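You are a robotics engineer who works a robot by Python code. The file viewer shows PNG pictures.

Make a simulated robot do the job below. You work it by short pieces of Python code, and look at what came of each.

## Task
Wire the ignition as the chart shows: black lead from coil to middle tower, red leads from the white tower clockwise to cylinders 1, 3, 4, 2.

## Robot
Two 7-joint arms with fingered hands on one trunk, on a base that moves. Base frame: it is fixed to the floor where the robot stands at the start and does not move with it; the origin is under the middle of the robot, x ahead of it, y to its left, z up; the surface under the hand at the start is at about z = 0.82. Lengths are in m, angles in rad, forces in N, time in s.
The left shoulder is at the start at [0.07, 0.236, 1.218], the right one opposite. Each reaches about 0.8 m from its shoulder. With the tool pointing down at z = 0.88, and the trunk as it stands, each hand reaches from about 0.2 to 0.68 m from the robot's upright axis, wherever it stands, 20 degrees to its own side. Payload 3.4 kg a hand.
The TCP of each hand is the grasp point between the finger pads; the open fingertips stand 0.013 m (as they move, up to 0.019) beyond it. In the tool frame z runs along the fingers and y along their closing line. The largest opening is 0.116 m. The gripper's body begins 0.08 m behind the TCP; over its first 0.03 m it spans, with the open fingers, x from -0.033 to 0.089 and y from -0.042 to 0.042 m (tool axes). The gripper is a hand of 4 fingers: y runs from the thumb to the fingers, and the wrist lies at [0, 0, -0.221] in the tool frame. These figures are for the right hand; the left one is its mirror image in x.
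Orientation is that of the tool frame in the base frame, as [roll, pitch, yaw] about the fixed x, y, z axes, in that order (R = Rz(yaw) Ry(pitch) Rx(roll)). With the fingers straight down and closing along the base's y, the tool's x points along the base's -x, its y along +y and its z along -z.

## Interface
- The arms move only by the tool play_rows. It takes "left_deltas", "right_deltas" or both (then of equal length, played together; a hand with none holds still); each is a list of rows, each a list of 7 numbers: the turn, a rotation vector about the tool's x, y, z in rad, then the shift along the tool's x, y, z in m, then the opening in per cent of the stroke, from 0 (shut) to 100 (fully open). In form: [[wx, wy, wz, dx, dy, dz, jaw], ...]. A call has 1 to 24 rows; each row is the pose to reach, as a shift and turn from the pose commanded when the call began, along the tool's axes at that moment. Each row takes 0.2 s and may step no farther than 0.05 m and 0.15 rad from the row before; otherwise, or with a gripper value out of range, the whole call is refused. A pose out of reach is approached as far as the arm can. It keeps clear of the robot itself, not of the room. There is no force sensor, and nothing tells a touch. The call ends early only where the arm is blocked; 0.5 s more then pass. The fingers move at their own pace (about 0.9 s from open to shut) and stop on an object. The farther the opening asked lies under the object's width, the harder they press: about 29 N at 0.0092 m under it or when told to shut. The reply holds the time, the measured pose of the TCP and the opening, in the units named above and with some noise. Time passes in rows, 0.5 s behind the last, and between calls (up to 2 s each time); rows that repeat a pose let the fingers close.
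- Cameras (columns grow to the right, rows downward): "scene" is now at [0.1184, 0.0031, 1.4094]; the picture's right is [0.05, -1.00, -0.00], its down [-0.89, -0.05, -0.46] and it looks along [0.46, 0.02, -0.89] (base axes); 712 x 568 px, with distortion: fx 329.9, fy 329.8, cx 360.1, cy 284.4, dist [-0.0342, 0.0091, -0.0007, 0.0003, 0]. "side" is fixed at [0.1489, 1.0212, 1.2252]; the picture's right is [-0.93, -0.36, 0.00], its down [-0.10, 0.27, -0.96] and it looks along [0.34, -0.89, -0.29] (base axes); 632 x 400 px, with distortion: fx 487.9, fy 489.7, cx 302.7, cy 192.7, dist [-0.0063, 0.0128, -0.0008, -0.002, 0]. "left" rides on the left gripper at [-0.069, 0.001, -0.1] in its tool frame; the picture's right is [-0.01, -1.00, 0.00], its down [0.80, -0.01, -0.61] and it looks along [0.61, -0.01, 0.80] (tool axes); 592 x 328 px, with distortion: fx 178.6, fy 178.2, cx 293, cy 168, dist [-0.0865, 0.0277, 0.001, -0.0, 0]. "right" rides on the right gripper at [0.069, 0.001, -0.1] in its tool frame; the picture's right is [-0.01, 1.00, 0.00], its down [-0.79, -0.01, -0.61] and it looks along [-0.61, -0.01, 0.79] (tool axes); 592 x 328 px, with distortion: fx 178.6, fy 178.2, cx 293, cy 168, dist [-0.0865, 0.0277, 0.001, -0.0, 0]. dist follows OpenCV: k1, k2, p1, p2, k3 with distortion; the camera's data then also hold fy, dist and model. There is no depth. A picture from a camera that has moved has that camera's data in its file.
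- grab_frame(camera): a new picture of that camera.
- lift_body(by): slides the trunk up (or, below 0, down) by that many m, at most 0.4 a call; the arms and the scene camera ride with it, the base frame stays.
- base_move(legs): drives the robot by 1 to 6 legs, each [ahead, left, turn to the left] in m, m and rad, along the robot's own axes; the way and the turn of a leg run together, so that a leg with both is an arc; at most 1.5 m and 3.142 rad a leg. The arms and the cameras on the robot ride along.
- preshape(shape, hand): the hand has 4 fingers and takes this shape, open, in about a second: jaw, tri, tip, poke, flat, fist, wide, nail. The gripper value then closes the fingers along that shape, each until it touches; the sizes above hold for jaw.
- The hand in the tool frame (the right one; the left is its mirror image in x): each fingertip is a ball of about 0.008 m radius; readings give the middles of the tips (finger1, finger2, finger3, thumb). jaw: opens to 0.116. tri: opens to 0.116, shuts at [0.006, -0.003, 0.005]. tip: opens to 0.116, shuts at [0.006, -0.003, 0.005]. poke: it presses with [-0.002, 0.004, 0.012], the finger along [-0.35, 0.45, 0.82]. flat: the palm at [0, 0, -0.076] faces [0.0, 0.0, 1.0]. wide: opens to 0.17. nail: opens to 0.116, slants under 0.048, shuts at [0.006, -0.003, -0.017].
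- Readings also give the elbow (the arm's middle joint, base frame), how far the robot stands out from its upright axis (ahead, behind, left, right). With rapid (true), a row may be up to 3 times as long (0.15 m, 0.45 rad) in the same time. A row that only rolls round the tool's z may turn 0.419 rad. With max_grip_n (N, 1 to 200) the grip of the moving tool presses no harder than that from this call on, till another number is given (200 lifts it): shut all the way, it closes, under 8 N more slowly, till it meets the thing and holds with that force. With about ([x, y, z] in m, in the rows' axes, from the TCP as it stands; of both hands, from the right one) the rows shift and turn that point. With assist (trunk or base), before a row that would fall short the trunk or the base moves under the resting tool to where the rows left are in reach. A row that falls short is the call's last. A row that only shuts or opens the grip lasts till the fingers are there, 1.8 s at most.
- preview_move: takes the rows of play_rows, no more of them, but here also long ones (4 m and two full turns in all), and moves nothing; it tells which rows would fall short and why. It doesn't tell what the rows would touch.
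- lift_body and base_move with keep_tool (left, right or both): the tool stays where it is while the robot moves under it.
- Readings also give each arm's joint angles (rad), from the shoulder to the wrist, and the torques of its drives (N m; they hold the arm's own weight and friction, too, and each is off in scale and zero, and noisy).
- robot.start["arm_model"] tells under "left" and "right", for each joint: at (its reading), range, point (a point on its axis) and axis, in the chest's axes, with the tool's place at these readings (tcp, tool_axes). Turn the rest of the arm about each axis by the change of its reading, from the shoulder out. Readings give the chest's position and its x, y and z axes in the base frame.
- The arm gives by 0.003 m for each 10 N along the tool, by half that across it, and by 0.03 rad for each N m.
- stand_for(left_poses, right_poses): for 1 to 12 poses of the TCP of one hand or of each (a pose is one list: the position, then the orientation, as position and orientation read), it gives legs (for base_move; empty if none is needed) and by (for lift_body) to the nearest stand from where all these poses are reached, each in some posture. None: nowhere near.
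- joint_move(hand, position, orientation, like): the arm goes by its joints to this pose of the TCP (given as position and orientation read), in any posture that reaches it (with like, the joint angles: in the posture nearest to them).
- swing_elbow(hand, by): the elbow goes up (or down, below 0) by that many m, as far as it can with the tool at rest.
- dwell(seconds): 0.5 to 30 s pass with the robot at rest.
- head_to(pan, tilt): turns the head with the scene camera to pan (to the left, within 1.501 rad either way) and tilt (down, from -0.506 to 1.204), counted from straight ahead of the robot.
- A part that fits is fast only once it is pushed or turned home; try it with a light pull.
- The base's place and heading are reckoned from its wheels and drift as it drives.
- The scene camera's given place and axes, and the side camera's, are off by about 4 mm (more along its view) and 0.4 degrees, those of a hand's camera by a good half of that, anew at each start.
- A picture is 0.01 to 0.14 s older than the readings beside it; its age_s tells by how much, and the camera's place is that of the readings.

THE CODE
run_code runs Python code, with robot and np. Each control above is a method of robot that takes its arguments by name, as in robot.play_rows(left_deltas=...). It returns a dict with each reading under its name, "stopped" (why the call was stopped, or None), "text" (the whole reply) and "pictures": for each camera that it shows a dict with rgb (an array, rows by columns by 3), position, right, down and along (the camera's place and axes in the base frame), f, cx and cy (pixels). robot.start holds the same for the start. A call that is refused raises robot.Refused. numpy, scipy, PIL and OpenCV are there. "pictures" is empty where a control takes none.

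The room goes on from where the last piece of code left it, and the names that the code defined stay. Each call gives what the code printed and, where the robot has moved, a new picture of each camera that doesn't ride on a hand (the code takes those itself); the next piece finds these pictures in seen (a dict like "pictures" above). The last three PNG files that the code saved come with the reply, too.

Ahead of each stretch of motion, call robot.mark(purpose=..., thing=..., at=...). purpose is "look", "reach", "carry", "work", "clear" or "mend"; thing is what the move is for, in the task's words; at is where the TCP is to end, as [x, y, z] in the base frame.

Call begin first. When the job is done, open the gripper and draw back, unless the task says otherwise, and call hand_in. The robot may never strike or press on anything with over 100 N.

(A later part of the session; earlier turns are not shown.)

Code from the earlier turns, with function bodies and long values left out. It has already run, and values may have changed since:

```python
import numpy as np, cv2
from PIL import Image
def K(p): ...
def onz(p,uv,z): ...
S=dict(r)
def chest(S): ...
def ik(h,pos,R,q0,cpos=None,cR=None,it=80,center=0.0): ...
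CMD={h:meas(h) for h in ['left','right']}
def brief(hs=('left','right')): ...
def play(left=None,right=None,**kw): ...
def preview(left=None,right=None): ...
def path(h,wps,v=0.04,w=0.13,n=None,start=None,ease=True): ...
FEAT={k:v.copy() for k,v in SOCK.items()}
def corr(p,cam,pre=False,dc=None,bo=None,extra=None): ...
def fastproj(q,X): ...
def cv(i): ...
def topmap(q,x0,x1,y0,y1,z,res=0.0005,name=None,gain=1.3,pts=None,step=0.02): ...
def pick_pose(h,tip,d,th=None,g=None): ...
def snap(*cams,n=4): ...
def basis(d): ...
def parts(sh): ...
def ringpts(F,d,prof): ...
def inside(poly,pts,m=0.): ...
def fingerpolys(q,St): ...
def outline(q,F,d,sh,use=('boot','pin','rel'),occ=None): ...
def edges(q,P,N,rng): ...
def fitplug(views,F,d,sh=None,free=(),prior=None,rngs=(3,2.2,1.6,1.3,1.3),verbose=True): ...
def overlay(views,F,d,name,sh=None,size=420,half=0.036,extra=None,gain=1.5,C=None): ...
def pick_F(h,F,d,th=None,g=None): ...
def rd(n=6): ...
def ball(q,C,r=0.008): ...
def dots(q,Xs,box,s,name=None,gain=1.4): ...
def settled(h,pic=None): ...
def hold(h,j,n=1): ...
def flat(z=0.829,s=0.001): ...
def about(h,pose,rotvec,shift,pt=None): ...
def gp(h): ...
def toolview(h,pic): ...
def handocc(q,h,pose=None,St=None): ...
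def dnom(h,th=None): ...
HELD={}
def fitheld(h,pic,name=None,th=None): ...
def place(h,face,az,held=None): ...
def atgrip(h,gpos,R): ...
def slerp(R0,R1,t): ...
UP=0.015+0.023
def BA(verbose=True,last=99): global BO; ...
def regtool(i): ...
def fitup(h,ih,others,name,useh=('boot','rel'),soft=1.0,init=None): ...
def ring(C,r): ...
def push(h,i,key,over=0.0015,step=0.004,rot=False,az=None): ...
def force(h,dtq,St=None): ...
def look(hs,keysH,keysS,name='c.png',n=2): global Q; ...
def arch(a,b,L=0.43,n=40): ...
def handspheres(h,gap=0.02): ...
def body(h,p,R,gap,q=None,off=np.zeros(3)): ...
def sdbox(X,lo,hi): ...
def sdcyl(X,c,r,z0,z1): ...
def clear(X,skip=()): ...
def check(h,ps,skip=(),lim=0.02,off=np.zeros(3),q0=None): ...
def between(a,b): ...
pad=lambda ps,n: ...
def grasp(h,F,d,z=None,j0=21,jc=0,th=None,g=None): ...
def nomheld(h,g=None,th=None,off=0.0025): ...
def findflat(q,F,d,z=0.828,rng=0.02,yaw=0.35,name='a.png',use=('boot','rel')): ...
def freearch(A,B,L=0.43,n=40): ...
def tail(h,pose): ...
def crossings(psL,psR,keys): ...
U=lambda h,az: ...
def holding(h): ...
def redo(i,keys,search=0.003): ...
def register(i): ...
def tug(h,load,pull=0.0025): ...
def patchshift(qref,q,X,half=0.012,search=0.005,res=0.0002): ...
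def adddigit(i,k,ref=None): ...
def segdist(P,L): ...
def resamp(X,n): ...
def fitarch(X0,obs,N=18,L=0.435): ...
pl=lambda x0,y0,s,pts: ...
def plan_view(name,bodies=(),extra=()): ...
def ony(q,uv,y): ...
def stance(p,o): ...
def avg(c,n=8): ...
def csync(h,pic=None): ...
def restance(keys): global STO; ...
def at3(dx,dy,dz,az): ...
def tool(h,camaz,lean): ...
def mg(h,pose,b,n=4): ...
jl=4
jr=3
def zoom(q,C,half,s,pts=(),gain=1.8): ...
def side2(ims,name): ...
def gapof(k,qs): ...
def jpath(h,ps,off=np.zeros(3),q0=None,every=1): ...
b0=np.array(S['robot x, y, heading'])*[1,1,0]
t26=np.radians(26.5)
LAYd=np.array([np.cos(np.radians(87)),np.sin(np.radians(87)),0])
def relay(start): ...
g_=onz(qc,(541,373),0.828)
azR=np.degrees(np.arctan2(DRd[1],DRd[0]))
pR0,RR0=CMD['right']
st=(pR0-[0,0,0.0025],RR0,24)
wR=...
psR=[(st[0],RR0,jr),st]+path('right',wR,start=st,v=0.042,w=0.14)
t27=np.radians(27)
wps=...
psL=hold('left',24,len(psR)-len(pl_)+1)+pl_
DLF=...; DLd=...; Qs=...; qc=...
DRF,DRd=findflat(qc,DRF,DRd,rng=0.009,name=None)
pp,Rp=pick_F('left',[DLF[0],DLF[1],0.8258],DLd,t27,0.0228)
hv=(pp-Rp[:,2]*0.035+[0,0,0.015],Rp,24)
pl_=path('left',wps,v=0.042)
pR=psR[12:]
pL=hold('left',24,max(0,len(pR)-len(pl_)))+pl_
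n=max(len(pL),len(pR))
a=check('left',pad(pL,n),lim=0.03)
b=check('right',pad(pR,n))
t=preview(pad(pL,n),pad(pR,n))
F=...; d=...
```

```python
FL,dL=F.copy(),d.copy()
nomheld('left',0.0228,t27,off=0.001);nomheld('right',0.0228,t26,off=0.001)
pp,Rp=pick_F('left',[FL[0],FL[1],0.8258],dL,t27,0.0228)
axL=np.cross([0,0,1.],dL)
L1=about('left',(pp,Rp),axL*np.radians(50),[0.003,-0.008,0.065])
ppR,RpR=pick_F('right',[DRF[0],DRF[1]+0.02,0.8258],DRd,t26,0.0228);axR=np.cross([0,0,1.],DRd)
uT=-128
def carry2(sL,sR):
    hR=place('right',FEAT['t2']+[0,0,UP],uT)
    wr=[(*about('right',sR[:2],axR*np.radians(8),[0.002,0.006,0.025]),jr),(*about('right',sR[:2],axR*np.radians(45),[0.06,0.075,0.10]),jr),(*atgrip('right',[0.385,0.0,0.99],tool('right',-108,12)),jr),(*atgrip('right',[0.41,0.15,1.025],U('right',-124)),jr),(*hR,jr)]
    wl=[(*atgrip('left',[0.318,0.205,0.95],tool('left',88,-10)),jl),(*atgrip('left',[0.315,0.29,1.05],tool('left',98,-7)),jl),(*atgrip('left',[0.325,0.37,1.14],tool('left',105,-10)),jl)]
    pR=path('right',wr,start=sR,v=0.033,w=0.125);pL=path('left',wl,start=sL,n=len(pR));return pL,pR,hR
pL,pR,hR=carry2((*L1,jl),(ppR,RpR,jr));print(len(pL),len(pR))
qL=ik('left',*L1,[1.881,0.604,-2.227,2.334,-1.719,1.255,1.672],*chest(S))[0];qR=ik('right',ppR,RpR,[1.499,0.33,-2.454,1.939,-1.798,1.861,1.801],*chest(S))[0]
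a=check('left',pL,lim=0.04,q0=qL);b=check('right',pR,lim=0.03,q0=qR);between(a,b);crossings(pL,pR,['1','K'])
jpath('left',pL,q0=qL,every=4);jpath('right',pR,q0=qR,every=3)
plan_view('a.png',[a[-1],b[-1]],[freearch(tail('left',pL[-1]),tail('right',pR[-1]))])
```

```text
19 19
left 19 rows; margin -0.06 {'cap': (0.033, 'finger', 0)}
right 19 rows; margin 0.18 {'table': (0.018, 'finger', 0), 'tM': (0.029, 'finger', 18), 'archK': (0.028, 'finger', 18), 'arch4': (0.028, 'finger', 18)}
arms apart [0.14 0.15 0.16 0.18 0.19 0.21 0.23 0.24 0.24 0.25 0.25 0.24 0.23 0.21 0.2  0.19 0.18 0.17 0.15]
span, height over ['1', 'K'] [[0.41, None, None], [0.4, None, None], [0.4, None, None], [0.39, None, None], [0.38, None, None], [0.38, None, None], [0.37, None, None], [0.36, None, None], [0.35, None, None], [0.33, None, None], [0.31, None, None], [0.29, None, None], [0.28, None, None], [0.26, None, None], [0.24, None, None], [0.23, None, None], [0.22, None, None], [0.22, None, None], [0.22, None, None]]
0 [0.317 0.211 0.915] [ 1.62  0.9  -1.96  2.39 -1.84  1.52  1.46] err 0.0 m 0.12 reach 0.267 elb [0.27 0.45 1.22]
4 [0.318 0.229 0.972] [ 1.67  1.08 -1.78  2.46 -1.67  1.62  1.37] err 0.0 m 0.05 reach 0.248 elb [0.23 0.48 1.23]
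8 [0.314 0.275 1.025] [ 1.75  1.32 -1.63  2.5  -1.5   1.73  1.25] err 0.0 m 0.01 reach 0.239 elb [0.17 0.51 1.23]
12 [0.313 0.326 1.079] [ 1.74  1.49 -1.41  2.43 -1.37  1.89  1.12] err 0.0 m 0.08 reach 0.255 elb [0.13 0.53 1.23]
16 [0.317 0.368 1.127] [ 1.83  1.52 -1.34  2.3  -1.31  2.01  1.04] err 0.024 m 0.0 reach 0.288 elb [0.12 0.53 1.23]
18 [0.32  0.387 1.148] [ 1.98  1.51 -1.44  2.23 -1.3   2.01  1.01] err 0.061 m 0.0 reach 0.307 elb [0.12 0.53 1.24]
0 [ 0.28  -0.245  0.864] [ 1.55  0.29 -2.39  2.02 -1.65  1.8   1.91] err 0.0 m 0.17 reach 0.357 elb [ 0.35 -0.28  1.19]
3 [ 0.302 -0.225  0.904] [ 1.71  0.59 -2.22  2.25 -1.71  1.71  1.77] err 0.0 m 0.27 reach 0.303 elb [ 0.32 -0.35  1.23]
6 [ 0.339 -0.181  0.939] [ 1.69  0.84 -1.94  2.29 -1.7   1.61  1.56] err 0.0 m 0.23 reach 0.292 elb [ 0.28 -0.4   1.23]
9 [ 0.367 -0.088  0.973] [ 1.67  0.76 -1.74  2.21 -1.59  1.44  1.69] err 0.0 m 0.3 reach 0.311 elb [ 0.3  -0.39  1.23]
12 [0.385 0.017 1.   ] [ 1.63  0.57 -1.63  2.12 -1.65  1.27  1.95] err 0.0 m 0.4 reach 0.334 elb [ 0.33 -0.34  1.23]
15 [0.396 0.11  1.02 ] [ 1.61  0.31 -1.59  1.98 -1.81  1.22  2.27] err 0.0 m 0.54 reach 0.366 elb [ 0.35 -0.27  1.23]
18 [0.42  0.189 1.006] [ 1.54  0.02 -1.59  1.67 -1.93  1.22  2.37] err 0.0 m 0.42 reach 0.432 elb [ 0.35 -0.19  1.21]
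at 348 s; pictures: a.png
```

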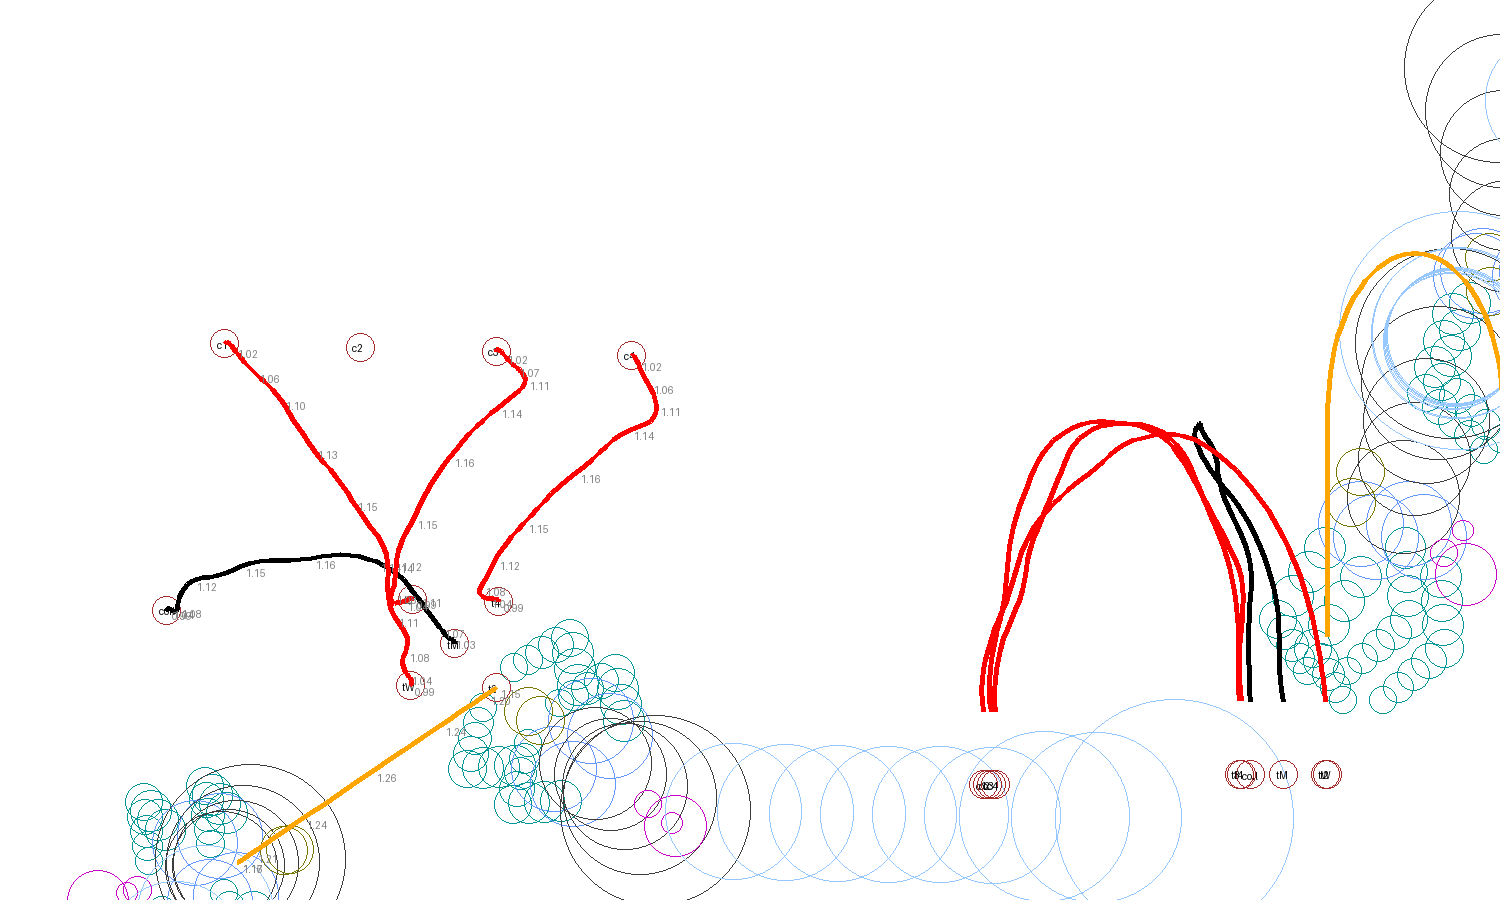

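```python
def carry2(sL,sR):
    hR=place('right',FEAT['t2']+[0,0,UP],uT)
    wr=[(*about('right',sR[:2],axR*np.radians(8),[0.002,0.006,0.025]),jr),(*about('right',sR[:2],axR*np.radians(45),[0.06,0.075,0.10]),jr),(*atgrip('right',[0.385,0.0,0.99],tool('right',-108,12)),jr),(*atgrip('right',[0.41,0.15,1.025],U('right',-124)),jr),(*hR,jr)]
    wl=[(*atgrip('left',[0.332,0.205,0.955],tool('left',84,-8)),jl),(*atgrip('left',[0.348,0.295,1.055],tool('left',86,1)),jl),(*atgrip('left',[0.365,0.385,1.145],tool('left',88,3)),jl)]
    pR=path('right',wr,start=sR,v=0.033,w=0.125);pL=path('left',wl,start=sL,n=len(pR));return pL,pR,hR
pL,pR,hR=carry2((*L1,jl),(ppR,RpR,jr));print(len(pL),len(pR))
a=check('left',pL,lim=0.04,q0=qL);b=check('right',pR,lim=0.03,q0=qR);between(a,b);crossings(pL,pR,['1','K'])
q1=jpath('left',pL,q0=qL,every=3)
pre=atgrip('left',[0.385,0.335,1.225],tool('left',65,-14))
ps=path('left',[(*pre,jl)],start=pL[-1]);q2=jpath('left',ps,q0=q1);check('left',ps,q0=q1,lim=0.04)
mv=np.array([0.14,0.08,0]);uC=8
ps=path('left',[(pre[0]+mv,pre[1],jl)],start=(*pre,jl))
for k,p_ in enumerate(ps): X=body('left',p_[0],p_[1],0.015);tip=p_[0]+p_[1]@(HELD['left'][0]+HELD['left'][1]*0.015);print({a_:round(float(v[0]),3) for a_,v in clear(np.vstack([X,[*tip,0.004,0]])).items() if v[0]<0.05})
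hC=place('left',FEAT['c2']+[0,0,UP],uC)
wc=[(*atgrip('left',[0.61,0.315,1.20],tool('left',25,-5)),jl),(*atgrip('left',[0.64,0.289,1.11],tool('left',10,12)),jl),(*hC,jl)]
ps=path('left',wc,start=(pre[0]+mv,pre[1],jl),v=0.03)
ps2=ps+[place('left',FEAT['c2']-[0,0,0.008],uC)+(0,)]
check('left',ps2,off=mv,q0=q2,lim=0.04,skip=('c2',));jpath('left',ps2,off=mv,q0=q2,every=2)
```

```text
19 19
left 19 rows; margin 0.02 {'cap': (0.03, 'finger', 0), 't2': (0.04, 'finger', 1), 'tW': (0.035, 'finger', 4), 'arch1': (0.033, 'finger', 6)}
right 19 rows; margin 0.18 {'table': (0.018, 'finger', 0), 'tM': (0.029, 'finger', 18), 'archK': (0.028, 'finger', 18), 'arch4': (0.028, 'finger', 18)}
arms apart [0.14 0.15 0.17 0.18 0.2  0.22 0.24 0.26 0.27 0.27 0.27 0.26 0.25 0.23 0.22 0.2  0.19 0.18 0.17]
span, height over ['1', 'K'] [[0.41, None, None], [0.4, None, None], [0.4, None, None], [0.39, None, None], [0.39, None, None], [0.38, None, None], [0.38, None, None], [0.37, None, None], [0.35, None, None], [0.33, None, None], [0.31, None, None], [0.3, None, None], [0.28, None, None], [0.26, None, None], [0.25, None, None], [0.24, None, None], [0.23, None, None], [0.22, None, None], [0.23, None, None]]
0 [0.321 0.211 0.916] [ 1.62  0.91 -1.95  2.38 -1.84  1.52  1.43] err 0.0 m 0.13 reach 0.269 elb [0.27 0.45 1.22]
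3 [0.333 0.222 0.96 ] [ 1.62  1.05 -1.77  2.41 -1.72  1.58  1.26] err 0.0 m 0.1 reach 0.262 elb [0.24 0.48 1.22]
6 [0.34  0.249 1.001] [ 1.67  1.22 -1.65  2.41 -1.58  1.62  1.1 ] err 0.0 m 0.1 reach 0.26 elb [0.2  0.5  1.23]
9 [0.346 0.294 1.042] [ 1.66  1.42 -1.49  2.37 -1.45  1.69  0.88] err 0.0 m 0.15 reach 0.273 elb [0.15 0.52 1.23]
12 [0.353 0.335 1.081] [ 1.63  1.51 -1.32  2.26 -1.35  1.79  0.72] err 0.0 m 0.22 reach 0.299 elb [0.12 0.53 1.23]
15 [0.359 0.371 1.117] [ 1.64  1.53 -1.23  2.13 -1.3   1.89  0.61] err 0.0 m 0.12 reach 0.33 elb [0.12 0.53 1.23]
18 [0.365 0.404 1.149] [ 1.72  1.52 -1.23  1.99 -1.29  1.99  0.51] err 0.0 m 0.01 reach 0.362 elb [0.12 0.53 1.23]
0 [0.371 0.392 1.169] [ 1.97  1.44 -1.42  1.99 -1.3   2.01  0.49] err 0.015 m 0.0 reach 0.363 elb [0.14 0.52 1.25]
1 [0.379 0.377 1.192] [ 2.26  1.34 -1.68  1.98 -1.28  2.01  0.44] err 0.019 m 0.0 reach 0.365 elb [0.15 0.51 1.27]
2 [0.386 0.363 1.215] [ 2.43  1.24 -1.82  1.96 -1.26  2.01  0.37] err 0.015 m 0.0 reach 0.369 elb [0.16 0.5  1.3 ]
3 [0.392 0.35  1.235] [ 2.51  1.14 -1.88  1.94 -1.25  2.01  0.3 ] err 0.012 m 0.0 reach 0.374 elb [0.17 0.49 1.32]
left 4 rows; margin -0.03 {}
{}
{}
{}
{}
{}
left 14 rows; margin 0.02 {'arch1': (0.01, 'finger', 12), 'wall': (0.016, 'wrist', 12), 'arch3': (0.027, 'finger', 13), 'engine': (-0.004, 'finger', 13), 'c1': (0.014, 'finger', 13), 'c3': (0.026, 'finger', 13), 'archK': (0.023, 'elbow', 13)}
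0 [0.55  0.408 1.234] [ 2.42  1.07 -1.81  1.88 -1.25  1.99  0.23] err 0.0 m 0.01 reach 0.386 elb [0.33 0.56 1.33]
2 [0.585 0.368 1.227] [ 2.35  0.94 -1.81  1.77 -1.21  1.89  0.02] err 0.0 m 0.12 reach 0.411 elb [0.35 0.54 1.34]
4 [0.617 0.333 1.213] [ 2.27  0.82 -1.8   1.64 -1.19  1.8  -0.24] err 0.0 m 0.2 reach 0.435 elb [0.38 0.52 1.35]
6 [0.644 0.307 1.178] [ 2.15  0.69 -1.83  1.45 -1.12  1.77 -0.5 ] err 0.0 m 0.24 reach 0.469 elb [0.41 0.49 1.34]
8 [0.659 0.293 1.11 ] [ 1.97  0.58 -1.86  1.27 -1.08  1.76 -0.73] err 0.0 m 0.25 reach 0.499 elb [0.45 0.46 1.3 ]
10 [0.658 0.289 1.054] [ 1.83  0.51 -1.87  1.15 -1.06  1.77 -0.81] err 0.0 m 0.24 reach 0.516 elb [0.46 0.45 1.27]
12 [0.651 0.288 1.   ] [ 1.68  0.45 -1.87  1.01 -1.06  1.79 -0.89] err 0.0 m 0.22 reach 0.532 elb [0.48 0.43 1.24]
13 [0.651 0.288 0.954] [ 1.58  0.44 -1.84  0.98 -1.13  1.73 -0.92] err 0.0 m 0.28 reach 0.536 elb [0.48 0.43 1.21]
at 348 s; pictures: none, as the robot has not moved
```

```python
r=grasp('left',FL,dL,jc=4,z=0.8256,th=t26,g=0.0236)
pg=avg('left',1)
Image.fromarray(np.uint8(np.clip(pg['rgb'][70:260,180:410]*1.2,0,255))).resize((920,760),Image.LANCZOS).save('b.png')
print(holding('left'))
```

```text
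left p [0.3126 0.2024 0.848 ] err mm [-0.3 -1.   3.4] rot [0.008 0.002 0.004] gap 0.0105 q [1.504, -0.148, -2.447, 1.676, -1.499, 1.806, 1.785] elb [0.3442, 0.1963, 1.1753]
t 354.3 chest [0.0127, 0.0181, 1.2168] stopped None
[[-0.0194, 0.005, 0.0011], [0.019, 0.0148, 0.0032], [0.0199, -0.0119, 0.0039], [-0.0193, -0.0058, 0.0012]] [-0.2  0.7  4.7]
True
at 354 s; pictures: scene, side, b.png
```

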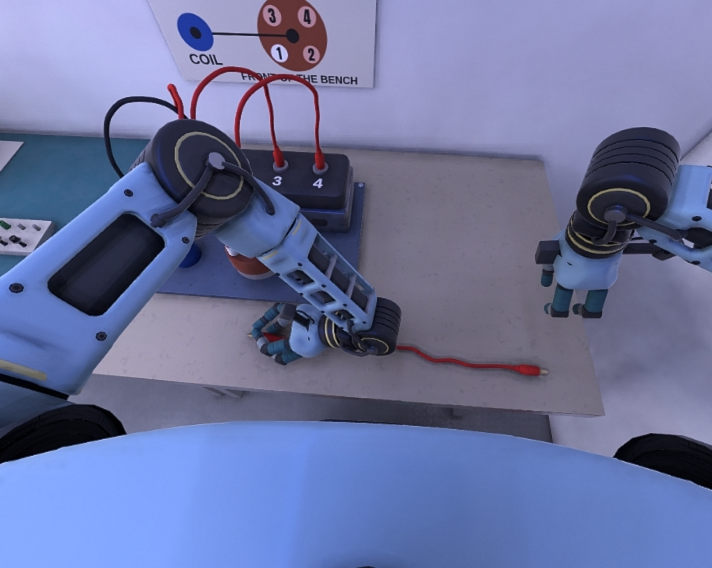

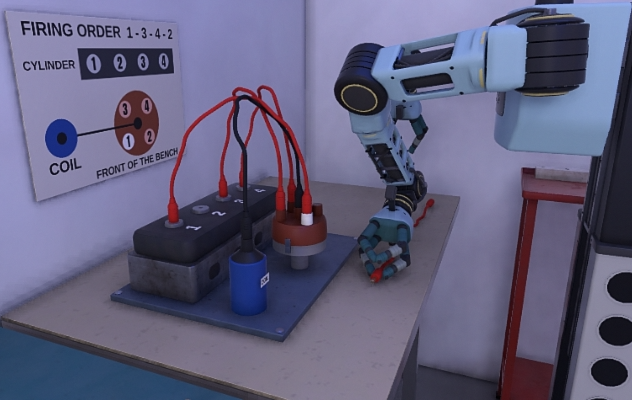

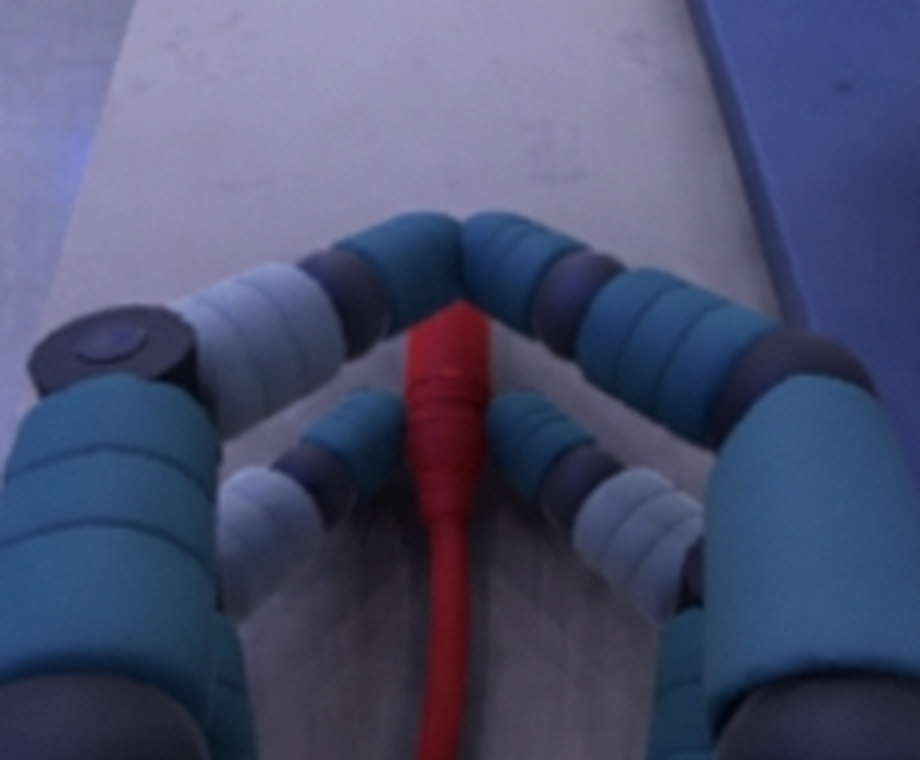

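```python
nomheld('left',0.0236,t26,off=0.001)
p0=CMD['left']
psL=path('left',[(*about('left',p0,axL*np.radians(9),[0,-0.002,0.025]),jl),(*about('left',p0,axL*np.radians(44),[0.006,-0.012,0.065]),jl)],v=0.02)
ppR,RpR=pick_F('right',[DRF[0],DRF[1]+0.011,0.8262],DRd,t26,0.0228)
hvR=(ppR-RpR[:,2]*0.035+[0,0,0.017],RpR,24)
psR=hold('right',24,2)+path('right',[(*atgrip('right',[0.315,-0.24,0.90],tool('right',-96,-38)),24),hvR],v=0.03,w=0.115)
n=max(len(psL),len(psR));a=check('left',pad(psL,n));b=check('right',pad(psR,n));between(a,b)
t=preview(pad(psL,n+1),pad(psR,n)+[(ppR,RpR,21)]);print(t)
if t.startswith('every row'):
    robot.mark(purpose='reach',thing='red lead for cylinder 2, right plug',at=[float(x) for x in ppR])
    r=play(left=psL,right=psR);brief()
    Q=snap('right',n=2)
    F,d=findflat(corr(Q['right'],'right'),DRF+[0,0.011,0],DRd,rng=0.018,yaw=0.25)
    print(F,d,holding('left'))
    Image.fromarray(np.uint8(np.clip(Q['right']['rgb'],0,255))).resize((1184,656),Image.LANCZOS).save('b.png')
```

```text
left 10 rows; margin 0.21 {'table': (0.018, 'finger', 0)}
right 10 rows; margin 0.15 {}
arms apart [0.17 0.18 0.16 0.14 0.13 0.13 0.11 0.1  0.1  0.09]
every row is in reach
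left fingertips at the last pose, as now bent (base frame): [[0.315, 0.222, 0.908], [0.303, 0.188, 0.893], [0.33, 0.186, 0.893], [0.326, 0.221, 0.907]]
right fingertips at the last pose, as now bent (base frame): [[0.256, -0.264, 0.863], [0.258, -0.247, 0.829], [0.302, -0.252, 0.829], [0.3, -0.269, 0.863]]
left p [0.3176 0.2043 0.9018] err mm [-2.1  0.7 -0. ] rot [ 0.004 -0.003  0.001] gap 0.0104 q [1.911, 0.553, -2.285, 2.321, -1.7, 1.337, 1.634] elb [0.317, 0.3805, 1.2821]
right p [ 0.2826 -0.2207  0.8819] err mm [0.7 4.7 3.9] rot [-0.004  0.004 -0.001] gap 0.0274 q [1.431, 0.258, -2.258, 1.929, -1.627, 2.016, 1.929] elb [0.346, -0.2646, 1.1624]
t 357.6 chest [0.0126, 0.0208, 1.217] stopped None
F [ 0.2729 -0.2742  0.828 ] d [-0.0863 -0.9963  0.0001] sd [0.15 0.31 0.2  0.01 0.01] rms 0.14 {}
[ 0.2729 -0.2742  0.828 ] [-0.0863 -0.9963  0.0001] True
at 358 s; pictures: scene, side, a.png, b.png
```

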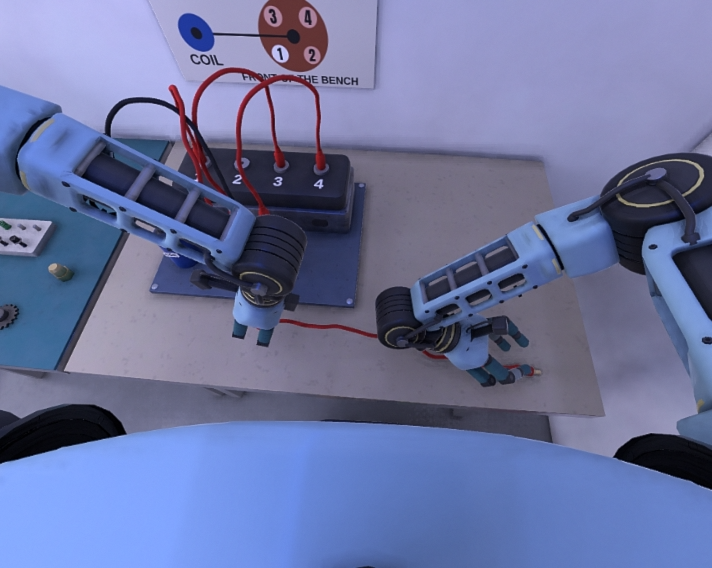

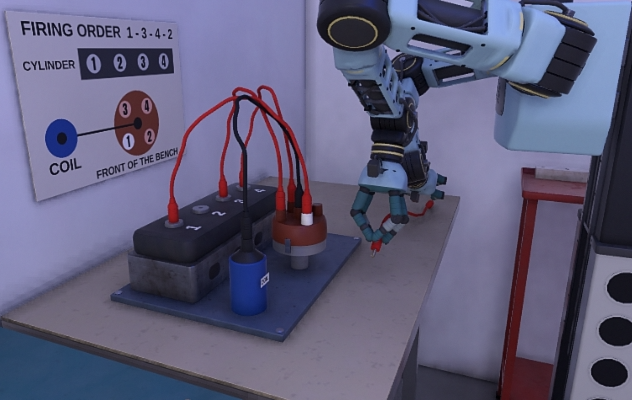

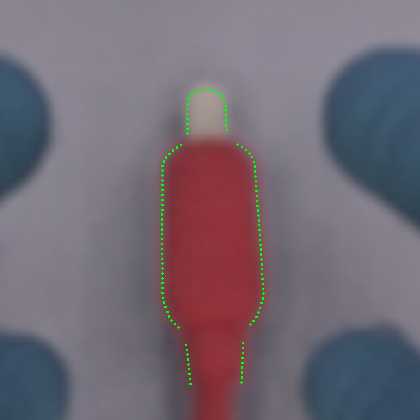

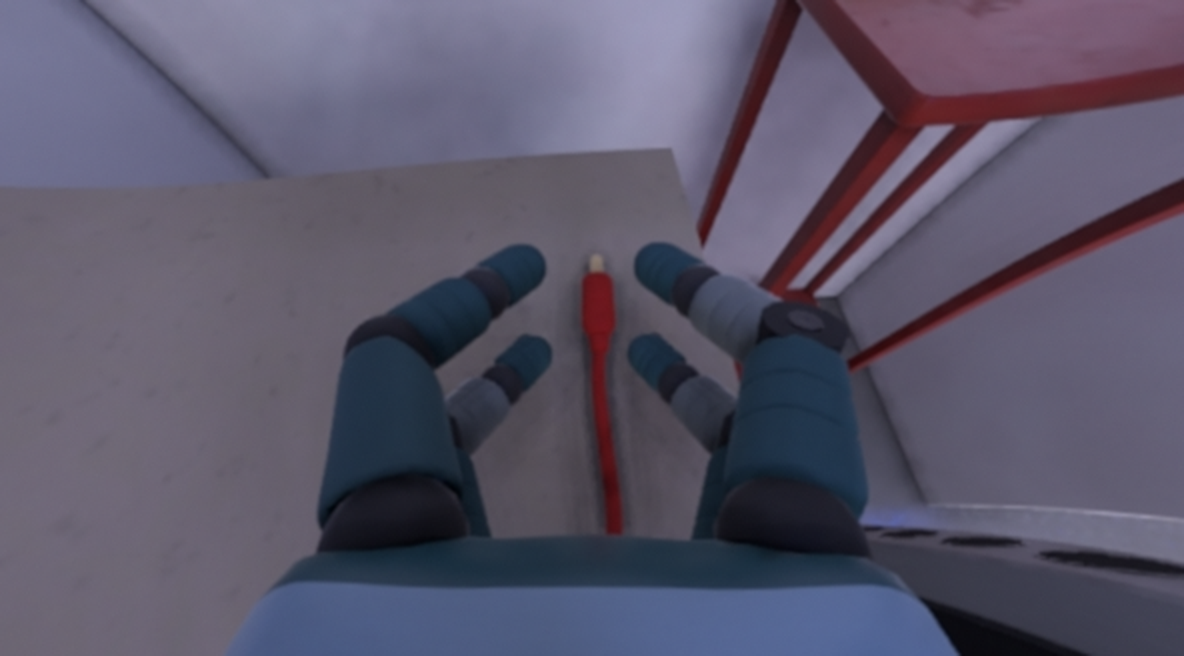

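```python
t28=np.radians(28)
r=grasp('right',F,d,jc=3,z=0.8256,th=t28,g=0.0225)
pg=avg('right',1)
Image.fromarray(np.uint8(np.clip(pg['rgb'][70:260,180:410]*1.2,0,255))).resize((920,760),Image.LANCZOS).save('b.png')
print(holding('right'),holding('left'))
nomheld('right',0.0225,t28,off=0.001);axR=np.cross([0,0,1.],d)
def carry2(sL,sR):
    hR=place('right',FEAT['t2']+[0,0,UP],uT)
    wr=[(*about('right',sR[:2],axR*np.radians(8),[0.002,0.006,0.025]),jr),(*about('right',sR[:2],axR*np.radians(45),[0.06,0.075,0.10]),jr),(*atgrip('right',[0.385,0.0,0.99],tool('right',-108,12)),jr),(*atgrip('right',[0.41,0.15,1.025],U('right',-124)),jr),(*hR,jr)]
    wl=[(*atgrip('left',[0.332,0.205,0.955],tool('left',83,-14)),jl),(*atgrip('left',[0.35,0.29,1.05],tool('left',82,-9)),jl),(*atgrip('left',[0.37,0.38,1.14],tool('left',80,-8)),jl)]
    pR=path('right',wr,start=sR,v=0.033,w=0.125);pL=path('left',wl,start=sL,n=len(pR));return pL,pR,hR
pL,pR,hR=carry2((*CMD['left'],jl),(*CMD['right'],jr))
a=check('left',pL,lim=0.04);b=check('right',pR,lim=0.03);between(a,b);crossings(pL,pR,['1','K']);tp=preview(pL,pR);print(tp)
```

```text
right p [ 0.2758 -0.2559  0.8464] err mm [0.5 0.3 1.7] rot [-0.003 -0.002 -0.006] gap 0.0034 q [1.457, 0.286, -2.409, 1.955, -1.702, 1.859, 1.92] elb [0.3469, -0.2736, 1.1649]
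t 360.6 chest [0.0126, 0.0217, 1.2158] stopped None
[[0.019, 0.0097, 0.0056], [-0.0195, 0.0137, 0.0057], [-0.0188, -0.0147, 0.0069], [0.0183, -0.0097, 0.0047]] [1.  2.  8.6]
True True
left 19 rows; margin -0.01 {'cap': (0.031, 'finger', 0), 't2': (0.038, 'finger', 1), 'tW': (0.038, 'finger', 4), 'arch1': (0.032, 'finger', 6)}
right 19 rows; margin 0.17 {'table': (0.018, 'finger', 0), 'tM': (0.028, 'finger', 18), 'archK': (0.028, 'finger', 18), 'arch4': (0.028, 'finger', 18)}
arms apart [0.13 0.15 0.16 0.17 0.19 0.21 0.23 0.24 0.24 0.24 0.24 0.24 0.23 0.21 0.2  0.19 0.18 0.17 0.17]
span, height over ['1', 'K'] [[0.41, None, None], [0.41, None, None], [0.4, None, None], [0.4, None, None], [0.39, None, None], [0.38, None, None], [0.38, None, None], [0.37, None, None], [0.35, None, None], [0.33, None, None], [0.31, None, None], [0.29, None, None], [0.27, None, None], [0.26, None, None], [0.24, None, None], [0.23, None, None], [0.22, None, None], [0.21, None, None], [0.22, None, None]]
every row is in reach
left fingertips at the last pose, as now bent (base frame): [[0.369, 0.417, 1.151], [0.353, 0.382, 1.142], [0.379, 0.377, 1.142], [0.38, 0.415, 1.15]]
right fingertips at the last pose, as now bent (base frame): [[0.404, 0.181, 0.994], [0.422, 0.21, 1.011], [0.445, 0.193, 1.01], [0.42, 0.169, 0.994]]
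at 361 s; pictures: scene, side, b.png
```

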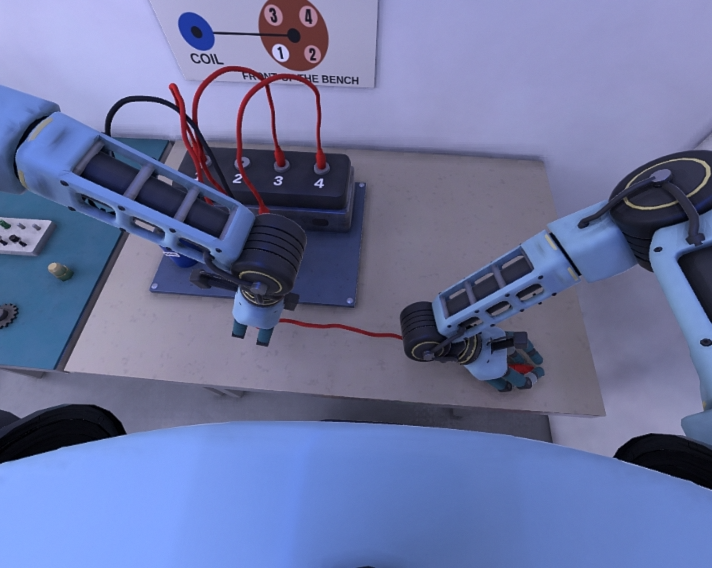

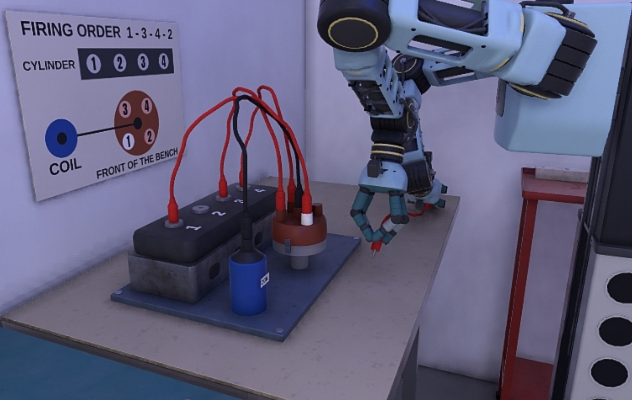

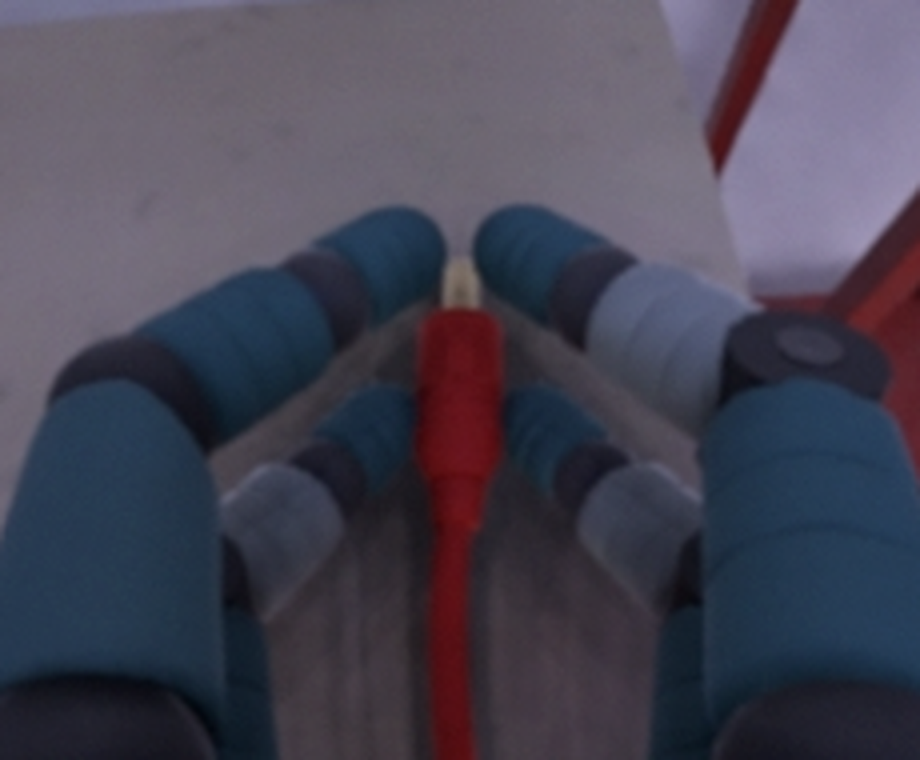

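```python
r=play(right=hold('right',0,2));brief(['right']);print(S['right_fingertips'])
pg=avg('right',1)
Image.fromarray(np.uint8(np.clip(pg['rgb'][70:260,180:410]*1.2,0,255))).resize((920,760),Image.LANCZOS).save('b.png')
```

```text
right p [ 0.2757 -0.2567  0.8471] err mm [ 0.4 -0.5  2.4] rot [-0.003 -0.005 -0.005] gap 0.0026 q [1.457, 0.286, -2.41, 1.955, -1.703, 1.859, 1.923] elb [0.3469, -0.2736, 1.1649]
t 361.6 chest [0.0129, 0.0214, 1.2157] stopped None
[[0.0191, 0.003, 0.0041], [-0.0192, 0.0114, 0.0047], [-0.0188, -0.0132, 0.0057], [0.0193, -0.0055, 0.0026]]
at 362 s; pictures: scene, side, b.png
```

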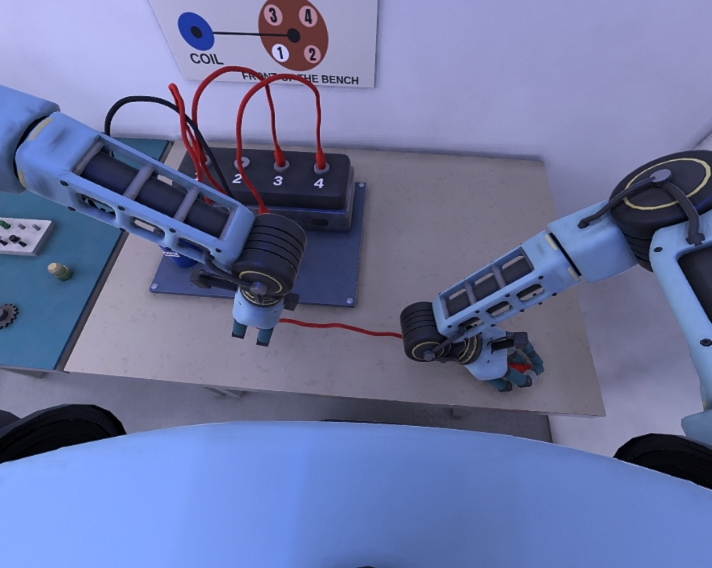

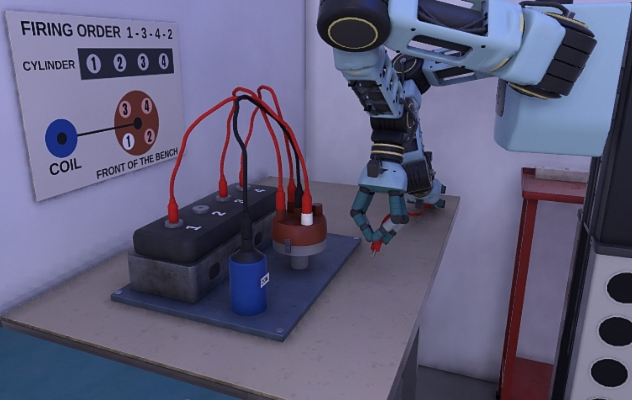

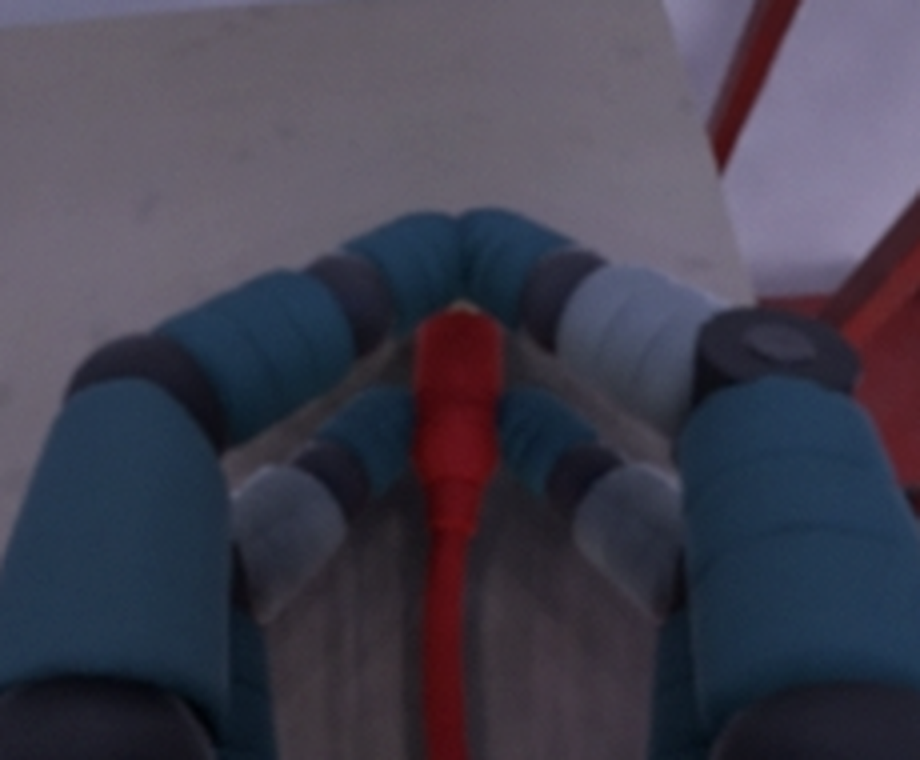

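```python
jr=0
pL,pR,hR=carry2((*CMD['left'],jl),(*CMD['right'],jr))
robot.mark(purpose='carry',thing='red lead 2 to tower 2',at=[float(x) for x in hR[0]])
r=play(left=pL,right=pR);brief()
print(holding('left'),holding('right'),S['left_fingertips'],S['right_fingertips'])
Q=snap('left','right','side',n=1)
side2([Image.fromarray(np.uint8(np.clip(Q[h]['rgb'][40:300,130:460]*1.2,0,255))).resize((825,650),Image.LANCZOS) for h in('left','right')],'a.png')
```

```text
left p [0.3709 0.3979 1.1496] err mm [-1.9  0.4  1.7] rot [-0.003  0.002  0.004] gap 0.0104 q [2.436, 1.438, -1.96, 2.084, -1.365, 1.984, 0.461] elb [0.1246, 0.5225, 1.2574]
right p [0.4223 0.1854 1.006 ] err mm [ 2.3 -3.8  0.7] rot [ 0.002 -0.001 -0.002] gap 0.0022 q [1.744, 0.035, -1.758, 1.717, -1.812, 1.028, 2.466] elb [0.3552, -0.1952, 1.2582]
t 366.1 chest [0.0127, 0.0219, 1.2161] stopped None
True True [[-0.0194, 0.005, 0.0011], [0.019, 0.0148, 0.0032], [0.0199, -0.0119, 0.0039], [-0.0193, -0.0058, 0.0012]] [[0.0191, 0.003, 0.0041], [-0.0192, 0.0114, 0.0047], [-0.0188, -0.0132, 0.0057], [0.0193, -0.0055, 0.0026]]
at 367 s; pictures: scene, side, a.png
```

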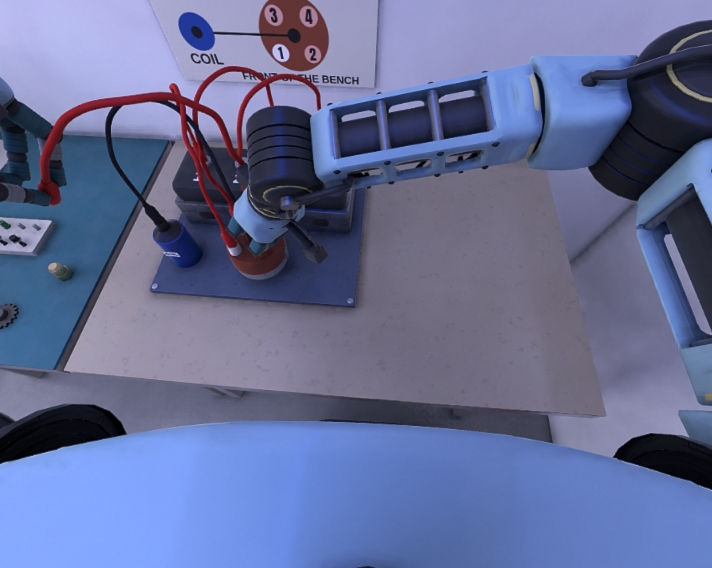

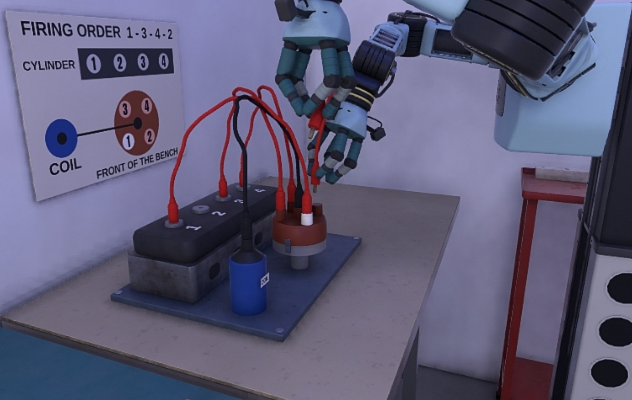

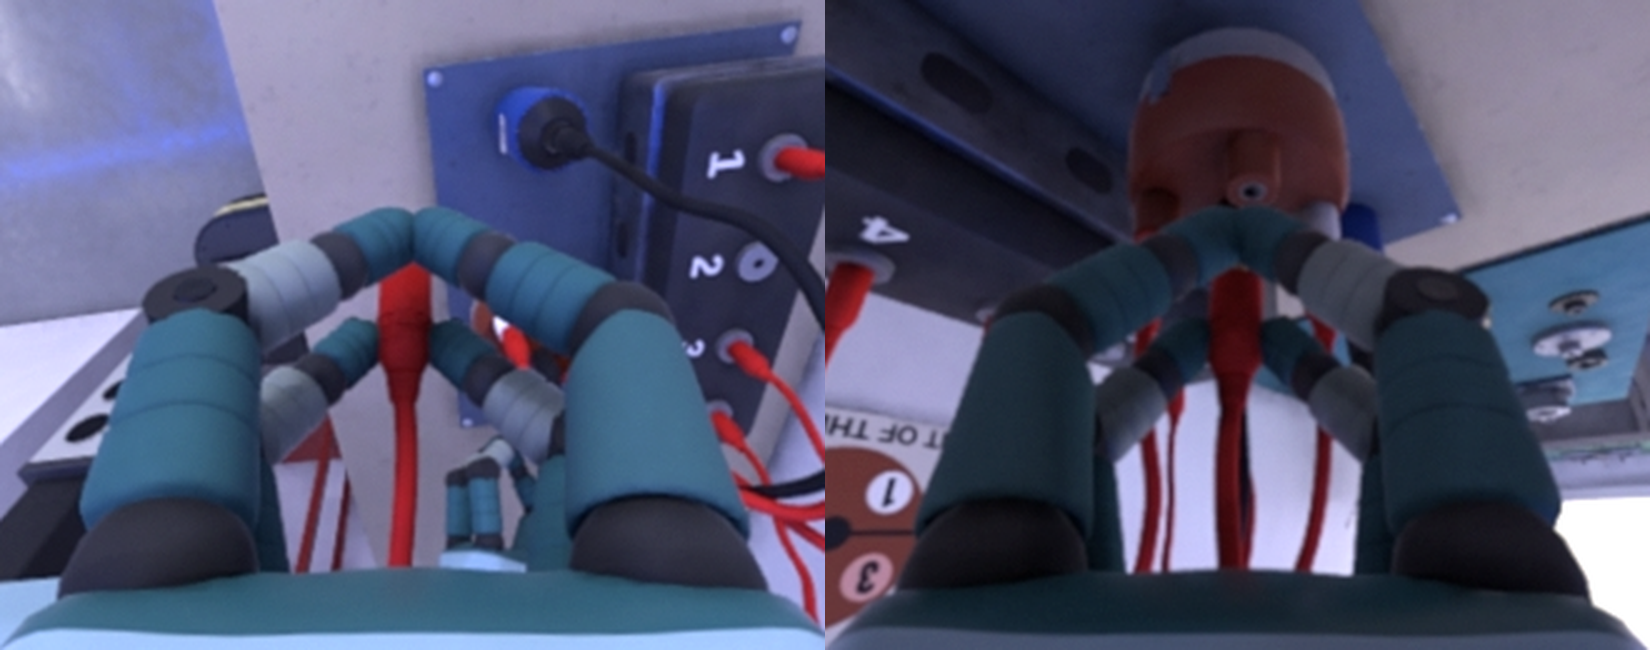

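```python
idx=look(['right'],{'right':['t2','sFL']},['sFR','sFL'],name='c.png',n=2)
i=idx['right'];adddigit(i,'d4');register(i)
oth=[(corr(Q['side'],'side'),('boot','pin'),1)]
res=[]
for th in (23,28,33):
    nomheld('right',0.0215,np.radians(th),off=0.0015)
    F,d,vs=fitup('right',i,oth,None,soft=2.0);res.append((F,d,vs,HELD['right']))
overlay(res[1][2],res[1][0],res[1][1],'b.png',extra=ring(FEAT['t2'],0.004),size=560)
```

```text
72 right ex [ 0.4  0.1  0.7 -0.6 -1.1  0.2] {'t2': 0.2, 'sFL': 1.3}
73 scene ex [-0.  -0.   0.   0.  -0.1  0. ] {'sFR': 0.3, 'sFL': 0.1}
d4 ncc 0.98 [-0.8  0.6  0. ]
72 right ex [ 0.5  0.4 -0.3 -0.6 -1.9  0.3] {'t2': 0.3, 'sFL': 1.4, 'd4': 0.2}
F [0.4365 0.2026 0.9873] d [ 0.0171  0.0677 -0.9976] sd [0.13 0.21 0.21 0.   0.01] rms 0.36 {}
right g 0.0246 off-axis [ 1.   1.8 -0.5] theta 24.5 side 1.7 tip [0.4368 0.2036 0.9724]
F [0.4365 0.2026 0.9873] d [ 0.0175  0.0681 -0.9975] sd [0.13 0.21 0.21 0.   0.01] rms 0.37 {}
right g 0.0245 off-axis [ 1.   1.8 -0.5] theta 24.4 side 1.7 tip [0.4368 0.2036 0.9724]
F [0.4365 0.2026 0.9873] d [ 0.0176  0.0682 -0.9975] sd [0.13 0.21 0.21 0.   0.01] rms 0.37 {}
right g 0.0246 off-axis [ 1.   1.8 -0.5] theta 24.4 side 1.7 tip [0.4368 0.2036 0.9724]
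at 367 s; pictures: c.png, b.png
```

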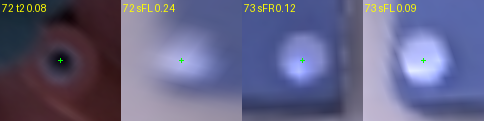

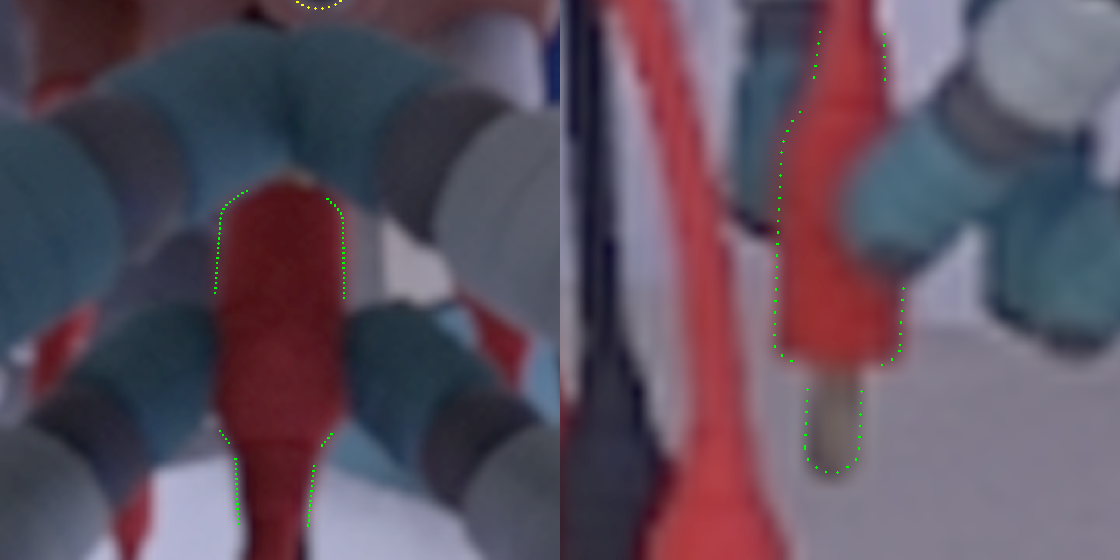

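```python
HELD['right']=res[1][3];CMD['right']=regtool(i)
h2=place('right',FEAT['t2']+[0,0,0.019],uT)
ps=path('right',[(*h2,jr)],v=0.007,w=0.04)
check('right',ps+[(h2[0]-[0,0,0.021],h2[1],jr)],skip=('t2',))
robot.mark(purpose='carry',thing='red lead 2 to tower 2',at=[float(x) for x in h2[0]])
r=play(right=ps);brief(['right'])
idx=look(['right'],{'right':['sFL']},['sFR','sFL'],name=None,n=2)
i=idx['right'];adddigit(i,'d4');register(i)
oth=[(corr(Q['side'],'side'),('boot','pin'),1)]
p,R=regtool(i);print('pred',p+R@HELD['right'][0])
F,d,vs=fitup('right',i,oth,None,soft=2.0)
overlay(vs,F,d,'b.png',extra=ring(FEAT['t2'],0.004)+ring(FEAT['t2'],0.009) if isinstance(ring(FEAT['t2'],0.004),list) else ring(FEAT['t2'],0.004),size=560)
print(F,d,FEAT['t2'])
Image.fromarray(np.uint8(np.clip(Q['right']['rgb']*1.3,0,255))).resize((1184,656),Image.LANCZOS).save('a.png')
```

```text
right 4 rows; margin 0.41 {}
right p [0.4178 0.1894 0.9908] err mm [-1.7  0.3  1.2] rot [0.001 0.006 0.004] gap 0.0022 q [1.726, -0.01, -1.782, 1.656, -1.754, 1.038, 2.347] elb [0.3529, -0.1871, 1.2576]
t 368.6 chest [0.0134, 0.0222, 1.2209] stopped None
74 right ex [-0.7  2.   0.5 -1.8 -0.9  0.6] {'sFL': 1.4}
75 scene ex [-0.  -0.   0.   0.  -0.1  0. ] {'sFR': 0.3, 'sFL': 0.2}
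d4 ncc 0.98 [2.8 0.2 0. ]
74 right ex [-0.4  1.1  0.9 -1.8 -0.8  1.4] {'sFL': 2.2, 'd4': 0.1}
pred [0.4322 0.2046 0.971 ]
F [0.4311 0.2031 0.9719] d [ 0.0005  0.0157 -0.9999] sd [0.13 0.23 0.3  0.   0.02] rms 0.45 {}
right g 0.0236 off-axis [-1.   1.9  0.4] theta 23.7 side 2.2 tip [0.4311 0.2033 0.9569]
[0.4311 0.2031 0.9719] [ 0.0005  0.0157 -0.9999] [0.4312 0.2051 0.9505]
at 369 s; pictures: scene, side, b.png, a.png
```

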